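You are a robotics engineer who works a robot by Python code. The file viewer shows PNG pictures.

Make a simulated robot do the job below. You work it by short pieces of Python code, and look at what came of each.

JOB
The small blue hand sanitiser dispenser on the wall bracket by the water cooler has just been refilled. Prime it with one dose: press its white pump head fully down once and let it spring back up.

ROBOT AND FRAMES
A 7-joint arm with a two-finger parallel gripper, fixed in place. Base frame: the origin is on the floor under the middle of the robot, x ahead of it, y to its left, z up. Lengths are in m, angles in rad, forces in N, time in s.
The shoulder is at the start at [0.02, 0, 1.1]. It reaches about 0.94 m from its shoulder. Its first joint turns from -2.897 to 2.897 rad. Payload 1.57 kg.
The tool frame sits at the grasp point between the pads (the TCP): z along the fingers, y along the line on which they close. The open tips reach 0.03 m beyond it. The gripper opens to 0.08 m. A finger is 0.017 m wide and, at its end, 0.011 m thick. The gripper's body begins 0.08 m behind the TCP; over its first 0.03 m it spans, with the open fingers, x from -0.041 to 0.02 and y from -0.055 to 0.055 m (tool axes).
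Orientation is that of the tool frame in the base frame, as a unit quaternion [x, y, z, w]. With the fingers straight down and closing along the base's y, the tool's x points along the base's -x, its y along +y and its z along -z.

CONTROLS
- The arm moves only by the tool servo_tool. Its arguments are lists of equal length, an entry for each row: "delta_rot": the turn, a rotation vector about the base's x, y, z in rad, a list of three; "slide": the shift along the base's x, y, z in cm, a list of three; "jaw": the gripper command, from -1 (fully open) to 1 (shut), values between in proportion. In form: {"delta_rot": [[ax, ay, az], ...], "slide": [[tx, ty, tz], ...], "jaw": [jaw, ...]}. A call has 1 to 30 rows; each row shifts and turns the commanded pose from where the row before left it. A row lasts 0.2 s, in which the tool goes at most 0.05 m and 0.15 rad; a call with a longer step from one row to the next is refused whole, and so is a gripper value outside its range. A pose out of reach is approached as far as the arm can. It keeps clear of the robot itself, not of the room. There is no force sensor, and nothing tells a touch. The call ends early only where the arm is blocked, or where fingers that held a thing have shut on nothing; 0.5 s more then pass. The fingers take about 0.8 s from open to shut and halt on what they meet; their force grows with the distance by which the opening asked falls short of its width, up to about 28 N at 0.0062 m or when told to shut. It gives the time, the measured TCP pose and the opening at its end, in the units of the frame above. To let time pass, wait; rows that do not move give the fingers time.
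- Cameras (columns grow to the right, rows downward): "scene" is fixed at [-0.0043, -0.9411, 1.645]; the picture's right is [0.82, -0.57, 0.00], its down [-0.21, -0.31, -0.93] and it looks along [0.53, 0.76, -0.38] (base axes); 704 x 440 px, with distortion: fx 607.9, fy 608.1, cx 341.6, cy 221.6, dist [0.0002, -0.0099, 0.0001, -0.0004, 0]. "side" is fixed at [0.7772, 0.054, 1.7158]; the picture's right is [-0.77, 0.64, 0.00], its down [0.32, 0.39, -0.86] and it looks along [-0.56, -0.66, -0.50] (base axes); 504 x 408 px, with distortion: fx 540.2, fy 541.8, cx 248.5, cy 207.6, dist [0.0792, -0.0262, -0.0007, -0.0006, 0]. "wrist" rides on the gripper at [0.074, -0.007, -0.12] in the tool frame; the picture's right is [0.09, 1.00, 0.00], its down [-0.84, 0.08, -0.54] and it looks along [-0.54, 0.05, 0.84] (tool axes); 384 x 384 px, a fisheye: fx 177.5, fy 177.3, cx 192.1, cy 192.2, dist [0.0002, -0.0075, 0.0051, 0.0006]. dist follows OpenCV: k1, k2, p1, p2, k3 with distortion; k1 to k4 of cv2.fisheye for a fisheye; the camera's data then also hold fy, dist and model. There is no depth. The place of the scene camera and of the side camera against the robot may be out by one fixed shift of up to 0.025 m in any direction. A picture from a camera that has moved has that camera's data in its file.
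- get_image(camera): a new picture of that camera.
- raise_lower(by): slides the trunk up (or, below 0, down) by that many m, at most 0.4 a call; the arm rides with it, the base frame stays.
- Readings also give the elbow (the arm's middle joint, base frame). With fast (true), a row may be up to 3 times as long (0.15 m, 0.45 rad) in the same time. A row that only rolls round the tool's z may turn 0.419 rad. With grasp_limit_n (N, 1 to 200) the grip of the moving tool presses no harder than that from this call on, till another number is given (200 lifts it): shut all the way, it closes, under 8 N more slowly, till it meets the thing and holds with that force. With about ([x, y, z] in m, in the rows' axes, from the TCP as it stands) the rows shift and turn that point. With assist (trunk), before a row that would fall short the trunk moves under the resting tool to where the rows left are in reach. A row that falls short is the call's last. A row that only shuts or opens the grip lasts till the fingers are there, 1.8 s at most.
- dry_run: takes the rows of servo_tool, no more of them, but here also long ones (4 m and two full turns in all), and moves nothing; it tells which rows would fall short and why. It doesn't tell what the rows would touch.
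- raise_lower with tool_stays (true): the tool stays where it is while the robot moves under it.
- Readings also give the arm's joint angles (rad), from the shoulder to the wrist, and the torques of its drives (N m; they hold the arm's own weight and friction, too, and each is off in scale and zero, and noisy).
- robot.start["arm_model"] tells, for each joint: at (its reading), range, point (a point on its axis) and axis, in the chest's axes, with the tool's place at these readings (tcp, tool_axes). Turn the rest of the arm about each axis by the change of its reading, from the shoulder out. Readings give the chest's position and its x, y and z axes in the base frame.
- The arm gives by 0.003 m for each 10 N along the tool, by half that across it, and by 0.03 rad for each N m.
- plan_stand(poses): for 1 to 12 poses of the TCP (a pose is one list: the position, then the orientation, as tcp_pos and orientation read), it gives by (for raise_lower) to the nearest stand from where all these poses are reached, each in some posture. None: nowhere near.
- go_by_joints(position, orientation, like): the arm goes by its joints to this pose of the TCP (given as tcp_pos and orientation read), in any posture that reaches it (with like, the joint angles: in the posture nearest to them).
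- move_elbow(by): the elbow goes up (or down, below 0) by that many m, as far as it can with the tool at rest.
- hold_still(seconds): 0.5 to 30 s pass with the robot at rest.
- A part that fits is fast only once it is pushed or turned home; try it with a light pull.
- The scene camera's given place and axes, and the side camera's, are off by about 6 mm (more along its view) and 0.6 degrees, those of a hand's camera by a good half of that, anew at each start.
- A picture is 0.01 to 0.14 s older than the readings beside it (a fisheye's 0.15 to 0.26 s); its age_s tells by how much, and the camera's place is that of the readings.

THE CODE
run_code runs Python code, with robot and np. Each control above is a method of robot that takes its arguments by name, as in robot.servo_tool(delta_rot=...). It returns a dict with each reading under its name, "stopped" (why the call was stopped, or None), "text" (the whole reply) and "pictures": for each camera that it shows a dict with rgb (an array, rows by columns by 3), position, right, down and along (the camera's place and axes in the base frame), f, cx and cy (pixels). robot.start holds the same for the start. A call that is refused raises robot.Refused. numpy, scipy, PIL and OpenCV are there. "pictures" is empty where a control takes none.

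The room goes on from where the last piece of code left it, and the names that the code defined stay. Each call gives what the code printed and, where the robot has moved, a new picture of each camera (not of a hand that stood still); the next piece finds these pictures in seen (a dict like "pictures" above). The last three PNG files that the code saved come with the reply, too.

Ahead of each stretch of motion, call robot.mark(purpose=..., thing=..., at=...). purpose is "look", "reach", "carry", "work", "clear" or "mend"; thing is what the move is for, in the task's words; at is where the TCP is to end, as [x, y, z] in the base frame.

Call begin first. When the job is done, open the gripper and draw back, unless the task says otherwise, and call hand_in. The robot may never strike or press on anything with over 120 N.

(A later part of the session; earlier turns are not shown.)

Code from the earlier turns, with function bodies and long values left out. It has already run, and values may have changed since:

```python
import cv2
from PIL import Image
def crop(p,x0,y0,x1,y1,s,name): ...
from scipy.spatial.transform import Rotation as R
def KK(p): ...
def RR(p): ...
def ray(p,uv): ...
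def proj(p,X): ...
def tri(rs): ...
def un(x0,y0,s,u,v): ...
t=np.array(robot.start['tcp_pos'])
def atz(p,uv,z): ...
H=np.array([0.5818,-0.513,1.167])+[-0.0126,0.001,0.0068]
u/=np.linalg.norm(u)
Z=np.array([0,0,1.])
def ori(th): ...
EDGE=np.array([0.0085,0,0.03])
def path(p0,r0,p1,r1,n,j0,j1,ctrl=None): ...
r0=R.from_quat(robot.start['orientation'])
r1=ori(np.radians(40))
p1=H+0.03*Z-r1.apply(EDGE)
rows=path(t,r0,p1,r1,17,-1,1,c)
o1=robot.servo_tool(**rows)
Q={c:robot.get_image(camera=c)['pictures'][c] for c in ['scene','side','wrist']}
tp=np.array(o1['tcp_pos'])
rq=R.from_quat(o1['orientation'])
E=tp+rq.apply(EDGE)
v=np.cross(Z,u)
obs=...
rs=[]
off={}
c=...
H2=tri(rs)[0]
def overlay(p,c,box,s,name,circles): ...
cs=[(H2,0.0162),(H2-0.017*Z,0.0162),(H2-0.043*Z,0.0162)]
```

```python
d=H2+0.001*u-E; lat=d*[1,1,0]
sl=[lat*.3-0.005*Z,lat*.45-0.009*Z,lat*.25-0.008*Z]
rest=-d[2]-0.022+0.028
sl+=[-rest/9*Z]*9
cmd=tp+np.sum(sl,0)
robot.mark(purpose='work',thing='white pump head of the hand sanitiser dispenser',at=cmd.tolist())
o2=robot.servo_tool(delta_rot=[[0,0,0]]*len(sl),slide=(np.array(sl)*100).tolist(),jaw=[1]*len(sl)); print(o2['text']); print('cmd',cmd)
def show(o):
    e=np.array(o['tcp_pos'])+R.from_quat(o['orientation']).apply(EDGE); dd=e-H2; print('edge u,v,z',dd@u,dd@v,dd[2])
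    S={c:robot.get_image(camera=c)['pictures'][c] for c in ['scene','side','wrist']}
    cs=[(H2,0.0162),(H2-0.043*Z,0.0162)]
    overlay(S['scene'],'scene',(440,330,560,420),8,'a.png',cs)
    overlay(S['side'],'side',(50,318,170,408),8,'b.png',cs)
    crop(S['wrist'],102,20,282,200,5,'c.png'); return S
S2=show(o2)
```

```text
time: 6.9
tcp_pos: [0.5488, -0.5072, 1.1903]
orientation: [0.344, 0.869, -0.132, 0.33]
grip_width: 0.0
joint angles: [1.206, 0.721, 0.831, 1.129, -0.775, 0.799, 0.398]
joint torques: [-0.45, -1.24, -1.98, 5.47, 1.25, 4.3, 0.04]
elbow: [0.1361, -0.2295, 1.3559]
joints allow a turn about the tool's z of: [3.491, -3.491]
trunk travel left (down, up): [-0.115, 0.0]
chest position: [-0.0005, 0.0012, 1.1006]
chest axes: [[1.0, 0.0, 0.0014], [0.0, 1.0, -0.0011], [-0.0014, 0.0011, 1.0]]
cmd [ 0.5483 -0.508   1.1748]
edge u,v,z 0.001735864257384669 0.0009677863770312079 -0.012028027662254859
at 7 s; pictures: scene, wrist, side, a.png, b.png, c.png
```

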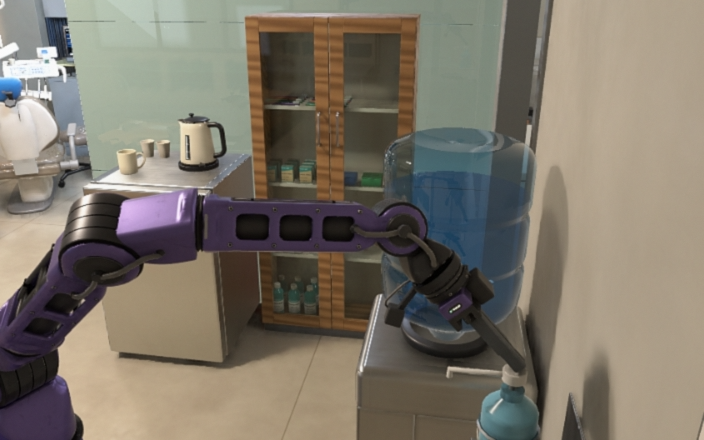

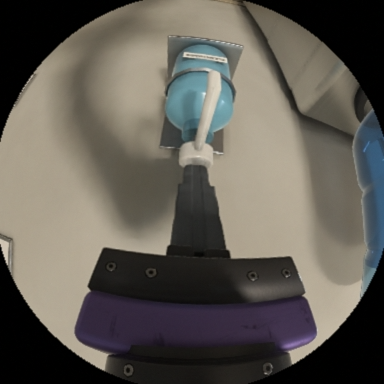

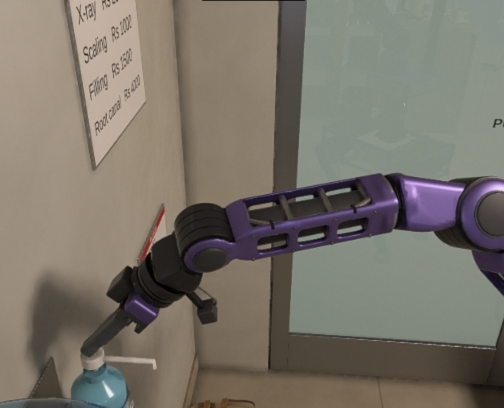

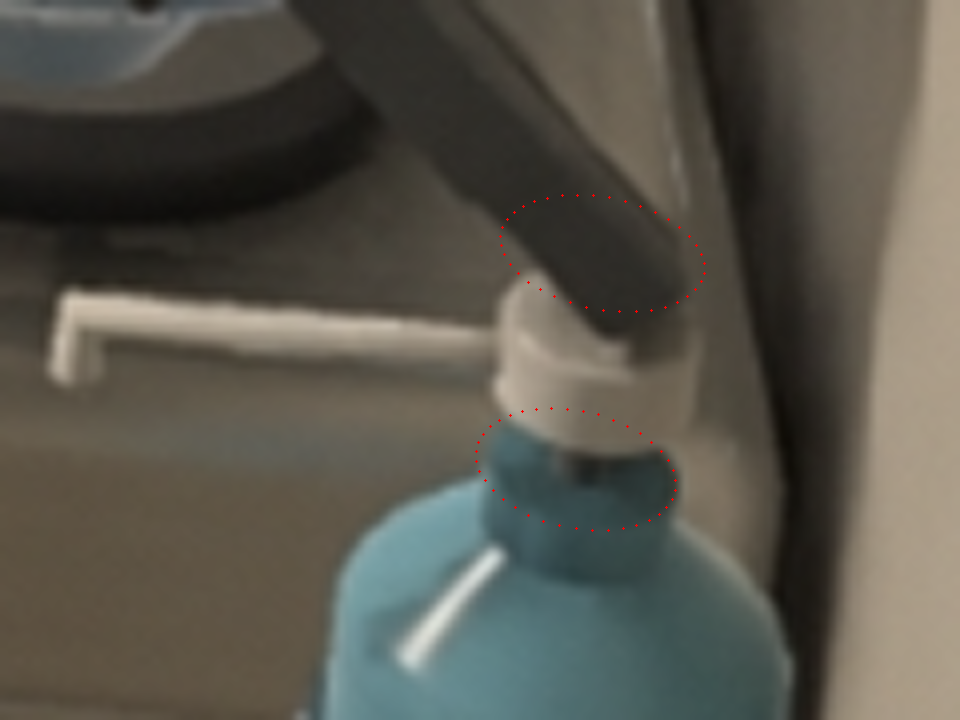

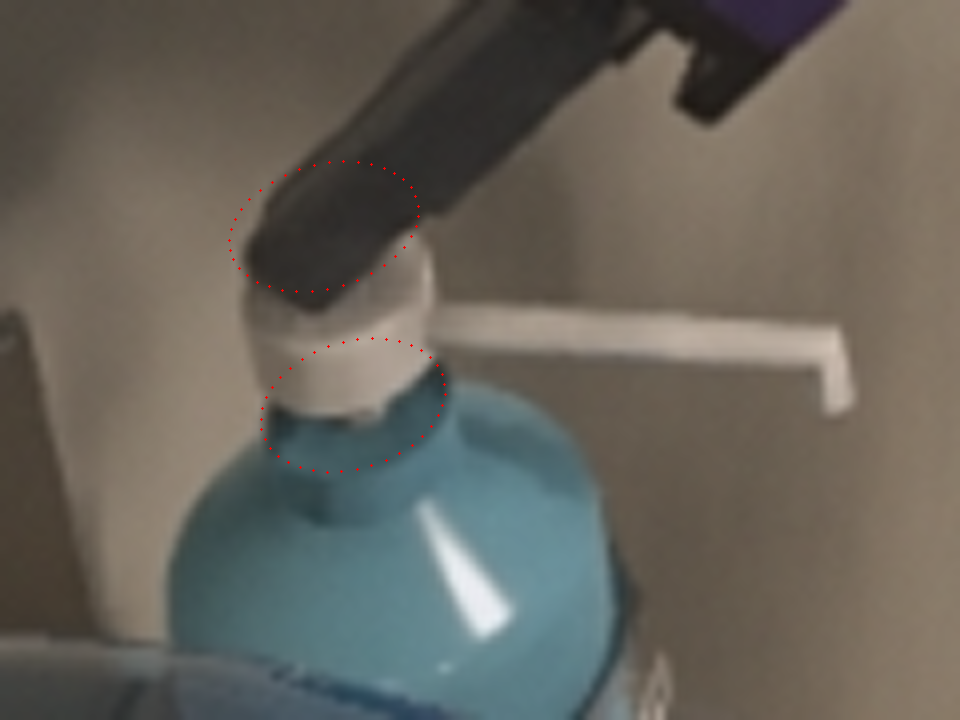

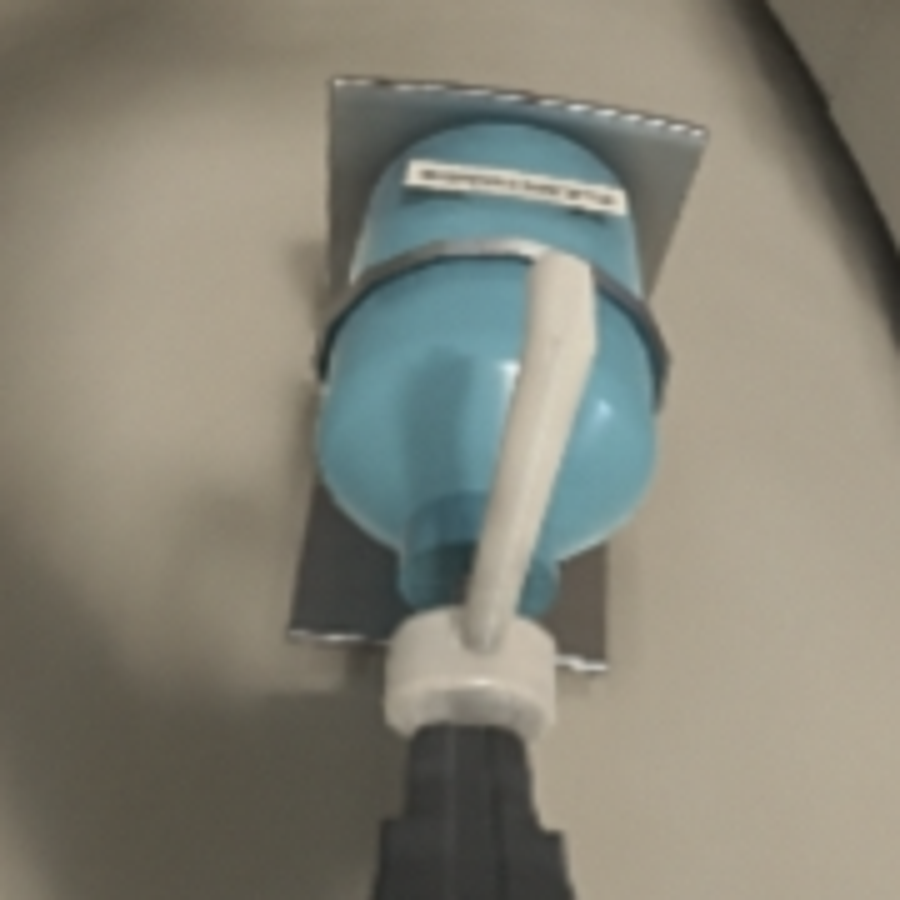

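```python
M=robot.start['arm_model']
def fk(q):
    pts=np.array(M['point'],float); ax=np.array(M['axis'],float); tc=np.array(M['tcp'],float); ta=np.array(M['tool_axes'],float)
    for i in range(7):
        r=R.from_rotvec(ax[i]*(q[i]-M['at'][i])); o=pts[i].copy()
        for j in range(i+1,7): pts[j]=o+r.apply(pts[j]-o); ax[j]=r.apply(ax[j])
        tc=o+r.apply(tc-o); ta=r.apply(ta)
    return pts,ax,tc,ta
def force(o):
    pts,ax,tc,ta=fk(o['joint angles']); e=tc+EDGE@ta
    J=np.cross(ax,e-pts); dt=np.array(o['joint torques'])-np.array(o1['joint torques'])
    print('fk tcp',tc+o['chest position'],'Jz',J[:,2],'per joint',-dt/J[:,2])
    return np.linalg.lstsq(J,-dt,rcond=None)[0]
print(force(o2))
def nozzle_shift(A,B,c,box):
    x0,y0,x1,y1=box
    a=A[c]['rgb'].astype(np.float32).mean(2); b=B[c]['rgb'].astype(np.float32).mean(2); s=8
    T=cv2.resize(a[y0:y1,x0:x1],None,fx=s,fy=s,interpolation=cv2.INTER_CUBIC)
    I=cv2.resize(b[y0-4:y1+22,x0-6:x1+6],None,fx=s,fy=s,interpolation=cv2.INTER_CUBIC)
    _,m,_,l=cv2.minMaxLoc(cv2.matchTemplate(I,T,cv2.TM_CCOEFF_NORMED)); sh=np.array(l)/s-[6,4]
    N=H2-0.08*u-0.008*Z; g=(proj(A[c],N-0.02*Z)-proj(A[c],N))[0]/20
    return c,round(m,2),sh,'mm down',round(sh@g/(g@g),1)
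print(nozzle_shift(Q,S2,'scene',(444,358,475,372)),nozzle_shift(Q,S2,'side',(130,347,160,366)))
```

```text
code8:13: RuntimeWarning: divide by zero encountered in divide
  print('fk tcp',tc+o['chest position'],'Jz',J[:,2],'per joint',-dt/J[:,2])
fk tcp [ 0.5495 -0.5066  1.19  ] Jz [-0.     -0.6758  0.2111 -0.4457 -0.0458 -0.1504 -0.0001] per joint [     -inf   25.3494   25.9552   26.0691   30.3517   33.3805 1349.8294]
[ 2.5027 -2.4416 25.4658]
('scene', 0.98, array([-0.625,  8.125]), 'mm down', np.float64(13.0)) ('side', 0.98, array([0.75, 7.  ]), 'mm down', np.float64(13.4))
at 7 s; pictures: none, as the robot has not moved
```

```python
sl=[-0.008*Z,-0.005*Z,-0.003*Z]
cmd=cmd+np.sum(sl,0)
robot.mark(purpose='work',thing='white pump head of the hand sanitiser dispenser',at=cmd.tolist())
o3=robot.servo_tool(delta_rot=[[0,0,0]]*len(sl),slide=(np.array(sl)*100).tolist(),jaw=[1]*len(sl)); print(o3['text']); print('cmd',cmd)
S3=show(o3); print(force(o3))
print(nozzle_shift(Q,S3,'scene',(444,358,475,372)),nozzle_shift(Q,S3,'side',(130,347,160,366)))
```

```text
time: 8.2
tcp_pos: [0.5476, -0.5065, 1.1899]
orientation: [0.343, 0.863, -0.139, 0.345]
grip_width: 0.0
joint angles: [1.215, 0.705, 0.817, 1.173, -0.787, 0.74, 0.426]
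joint torques: [-2.57, 13.33, -5.98, 14.39, 2.43, 7.26, 0.04]
elbow: [0.1307, -0.2276, 1.3601]
joints allow a turn about the tool's z of: [3.491, -3.491]
trunk travel left (down, up): [-0.115, 0.0]
chest position: [-0.0031, 0.0019, 1.0999]
chest axes: [[1.0, 0.0, 0.0029], [0.0, 1.0, -0.0024], [-0.0029, 0.0024, 1.0]]
cmd [ 0.5483 -0.508   1.1588]
edge u,v,z 0.0013606687963617539 0.0005850872184273689 -0.011933885779299436
fk tcp [ 0.5469 -0.5065  1.1864] Jz [-0.     -0.6742  0.2113 -0.4554 -0.0474 -0.1539 -0.0001] per joint [     -inf   47.0195   44.8678   45.1054   54.2098   51.8374 1448.7757]
[-2.3615 -0.6343 46.81  ]
('scene', 0.98, array([-0.625,  8.125]), 'mm down', np.float64(13.0)) ('side', 0.98, array([0.75, 7.  ]), 'mm down', np.float64(13.4))
at 8 s; pictures: scene, wrist, side, a.png, b.png, c.png
```

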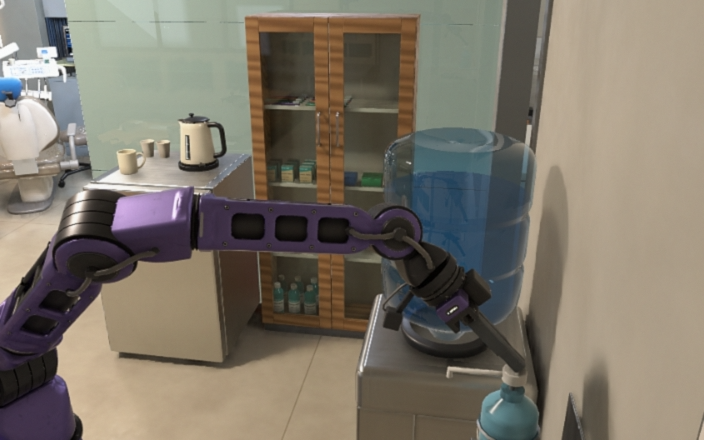

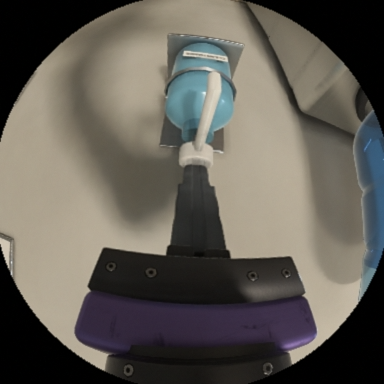

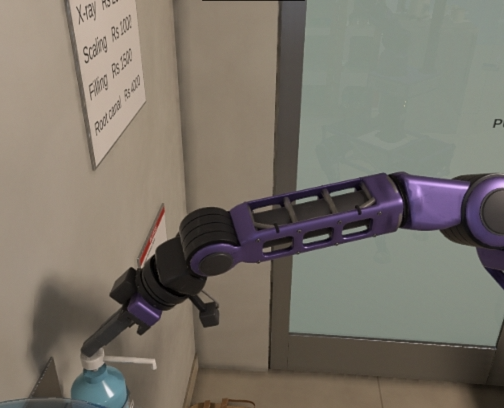

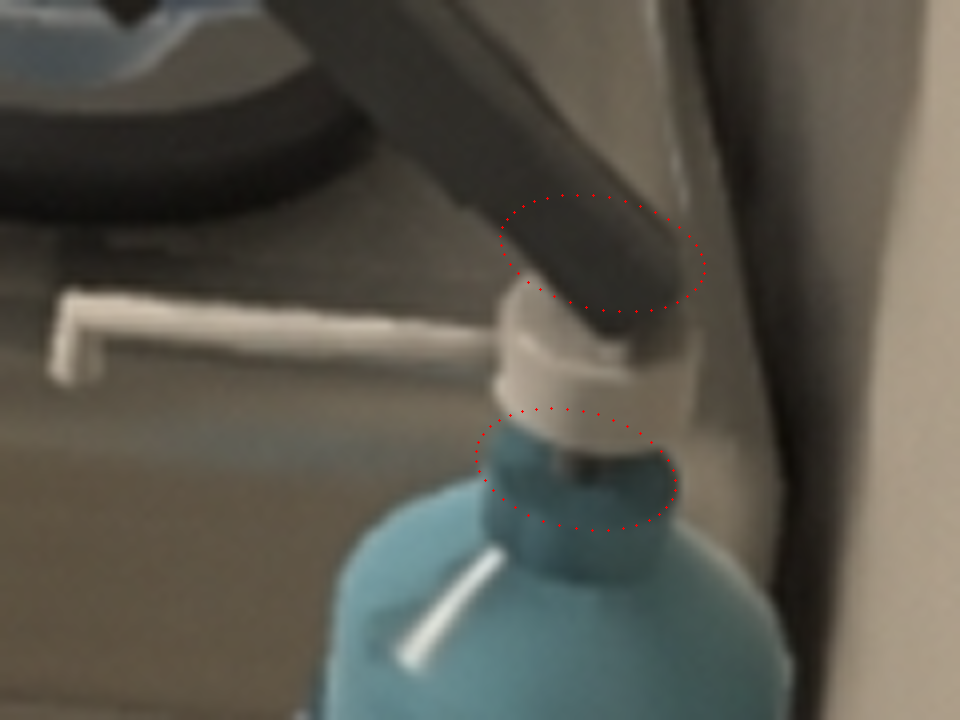

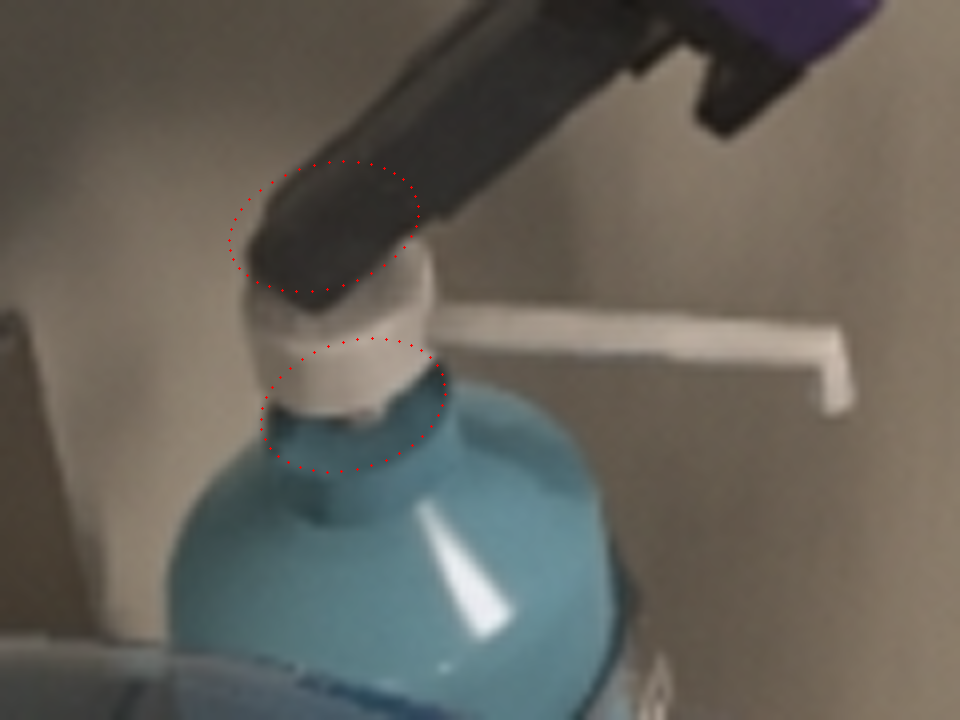

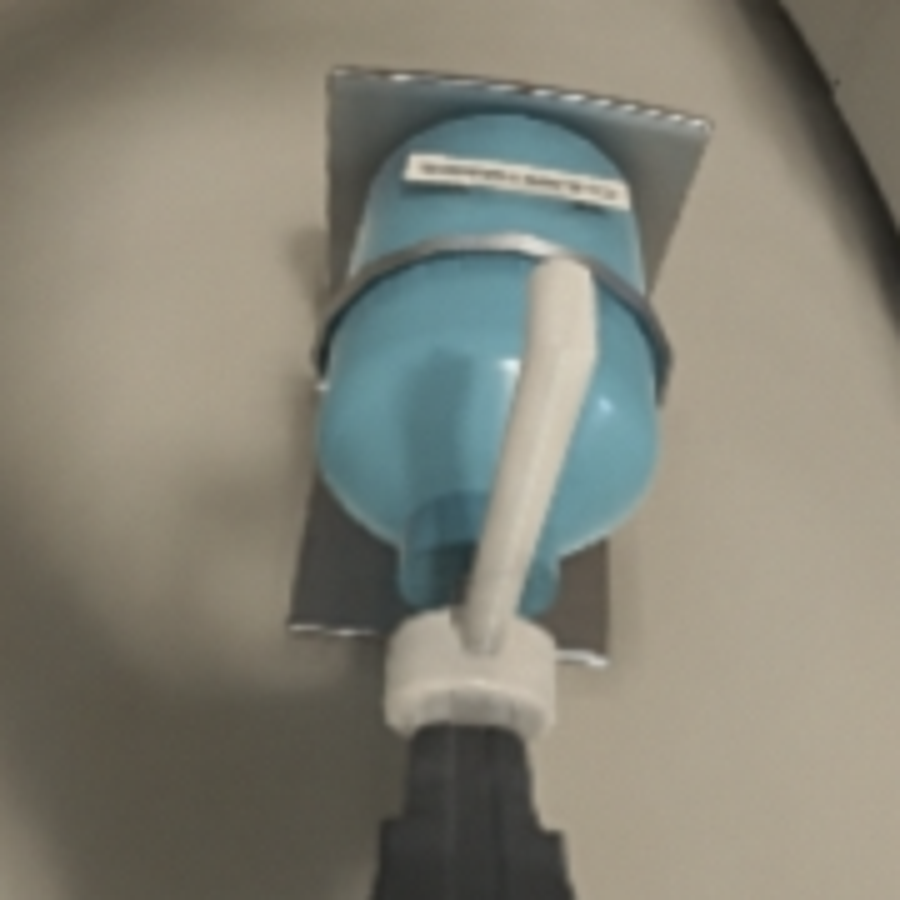

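```python
sl=[0.012*Z,0.016*Z,0.016*Z,0.02*Z,0.025*Z-0.008*u,0.025*Z-0.022*u,0.02*Z-0.032*u,0.015*Z-0.032*u,0.008*Z-0.02*u,0.003*Z-0.008*u]
jaw=[1,1,1,1,0.6,0.1,-0.4,-0.9,-1,-1]
end=cmd+np.sum(sl,0)
robot.mark(purpose='clear',thing='white pump head of the hand sanitiser dispenser',at=end.tolist())
o4=robot.servo_tool(delta_rot=[[0,0,0]]*len(sl),slide=(np.array(sl)*100).tolist(),jaw=jaw); print(o4['text']); print('cmd',end)
S4=show(o4)
print(nozzle_shift(Q,S4,'scene',(444,358,475,372)),nozzle_shift(Q,S4,'side',(130,347,160,366)))
```

```text
time: 10.7
tcp_pos: [0.4609, -0.4231, 1.3178]
orientation: [0.346, 0.874, -0.126, 0.317]
grip_width: 0.0797
joint angles: [1.492, 0.353, 1.014, 1.302, -0.475, 0.967, 0.272]
joint torques: [-0.65, -10.66, 2.13, -7.1, -0.29, -0.55, -0.06]
elbow: [0.0623, -0.1398, 1.4279]
joints allow a turn about the tool's z of: [2.967, -3.491]
trunk travel left (down, up): [-0.115, 0.0]
chest position: [0.0007, 0.0001, 1.0993]
chest axes: [[1.0, 0.0, 0.0], [0.0, 1.0, 0.0001], [0.0, -0.0001, 1.0]]
cmd [ 0.4599 -0.424   1.3188]
edge u,v,z -0.12077953606284719 0.0014210647219696643 0.11507006020016841
('scene', 1.0, array([0., 0.]), 'mm down', np.float64(0.0)) ('side', 0.98, array([0., 0.]), 'mm down', np.float64(0.0))
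at 11 s; pictures: scene, wrist, side, a.png, b.png, c.png
```

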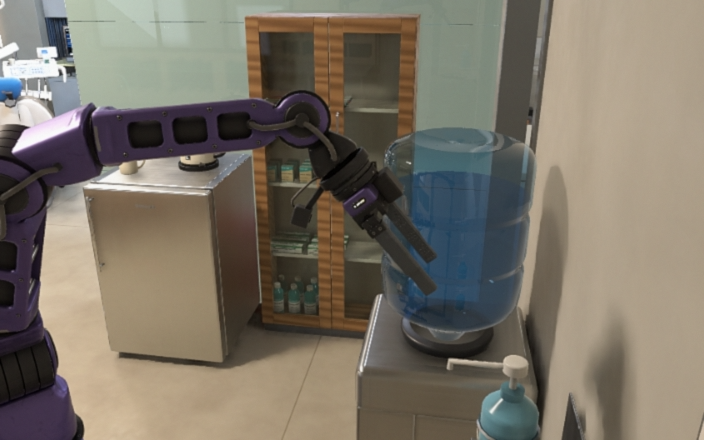

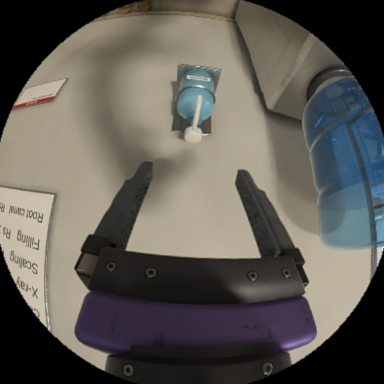

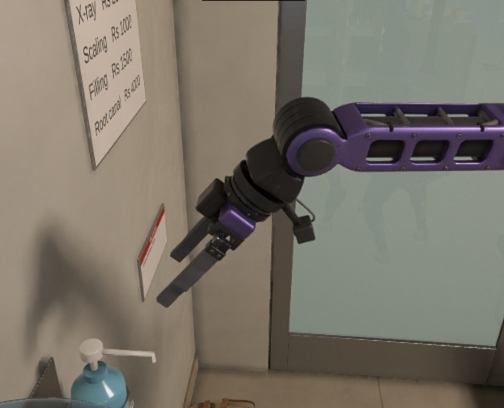

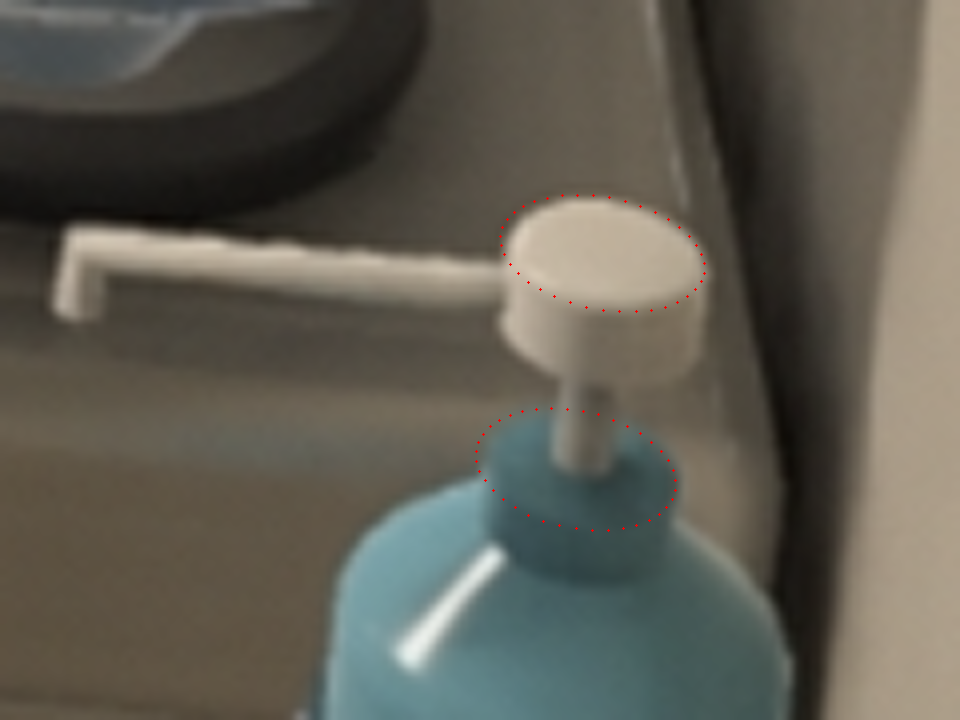

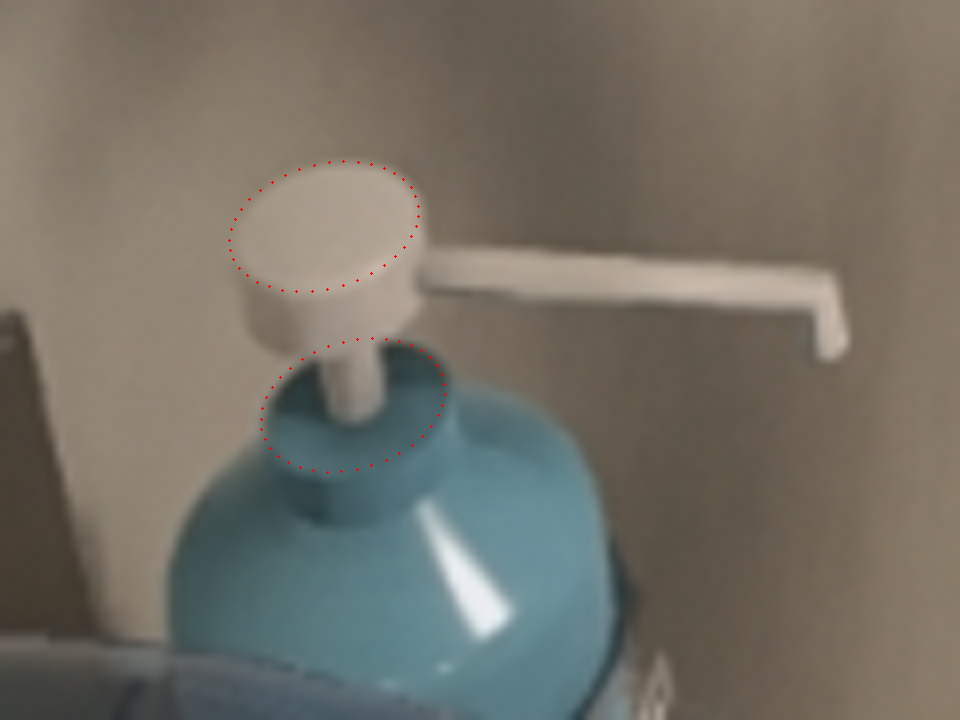

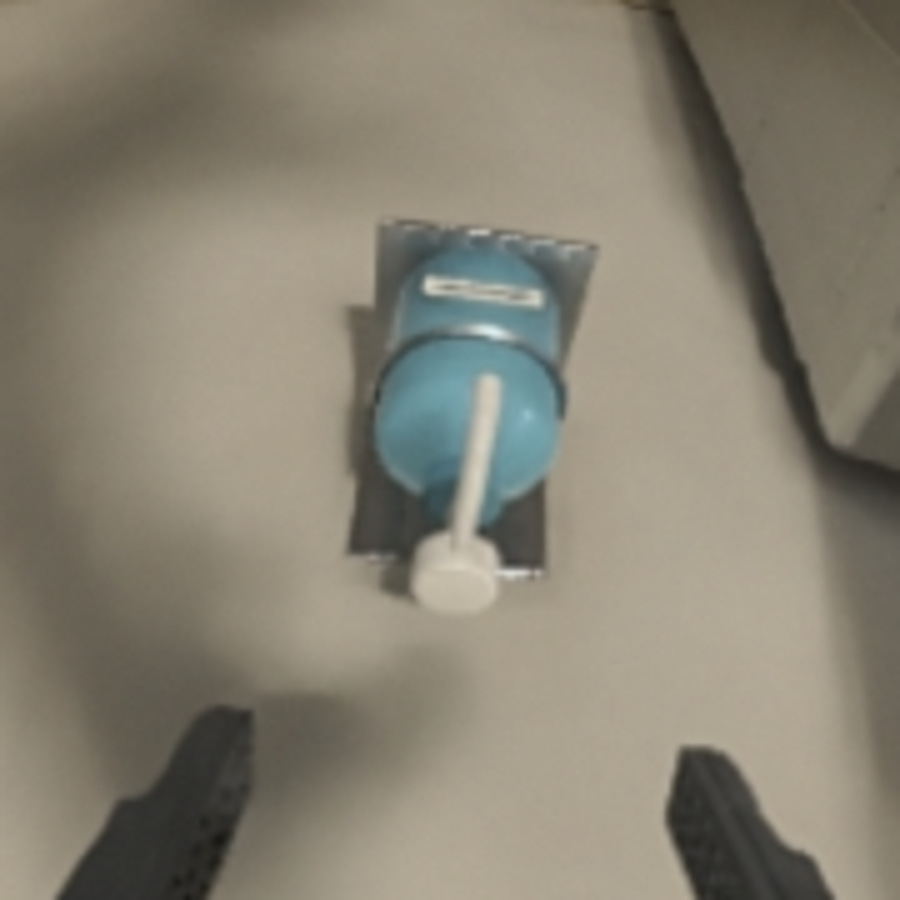

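Request:
hand_in()

```text
Handed in.
```

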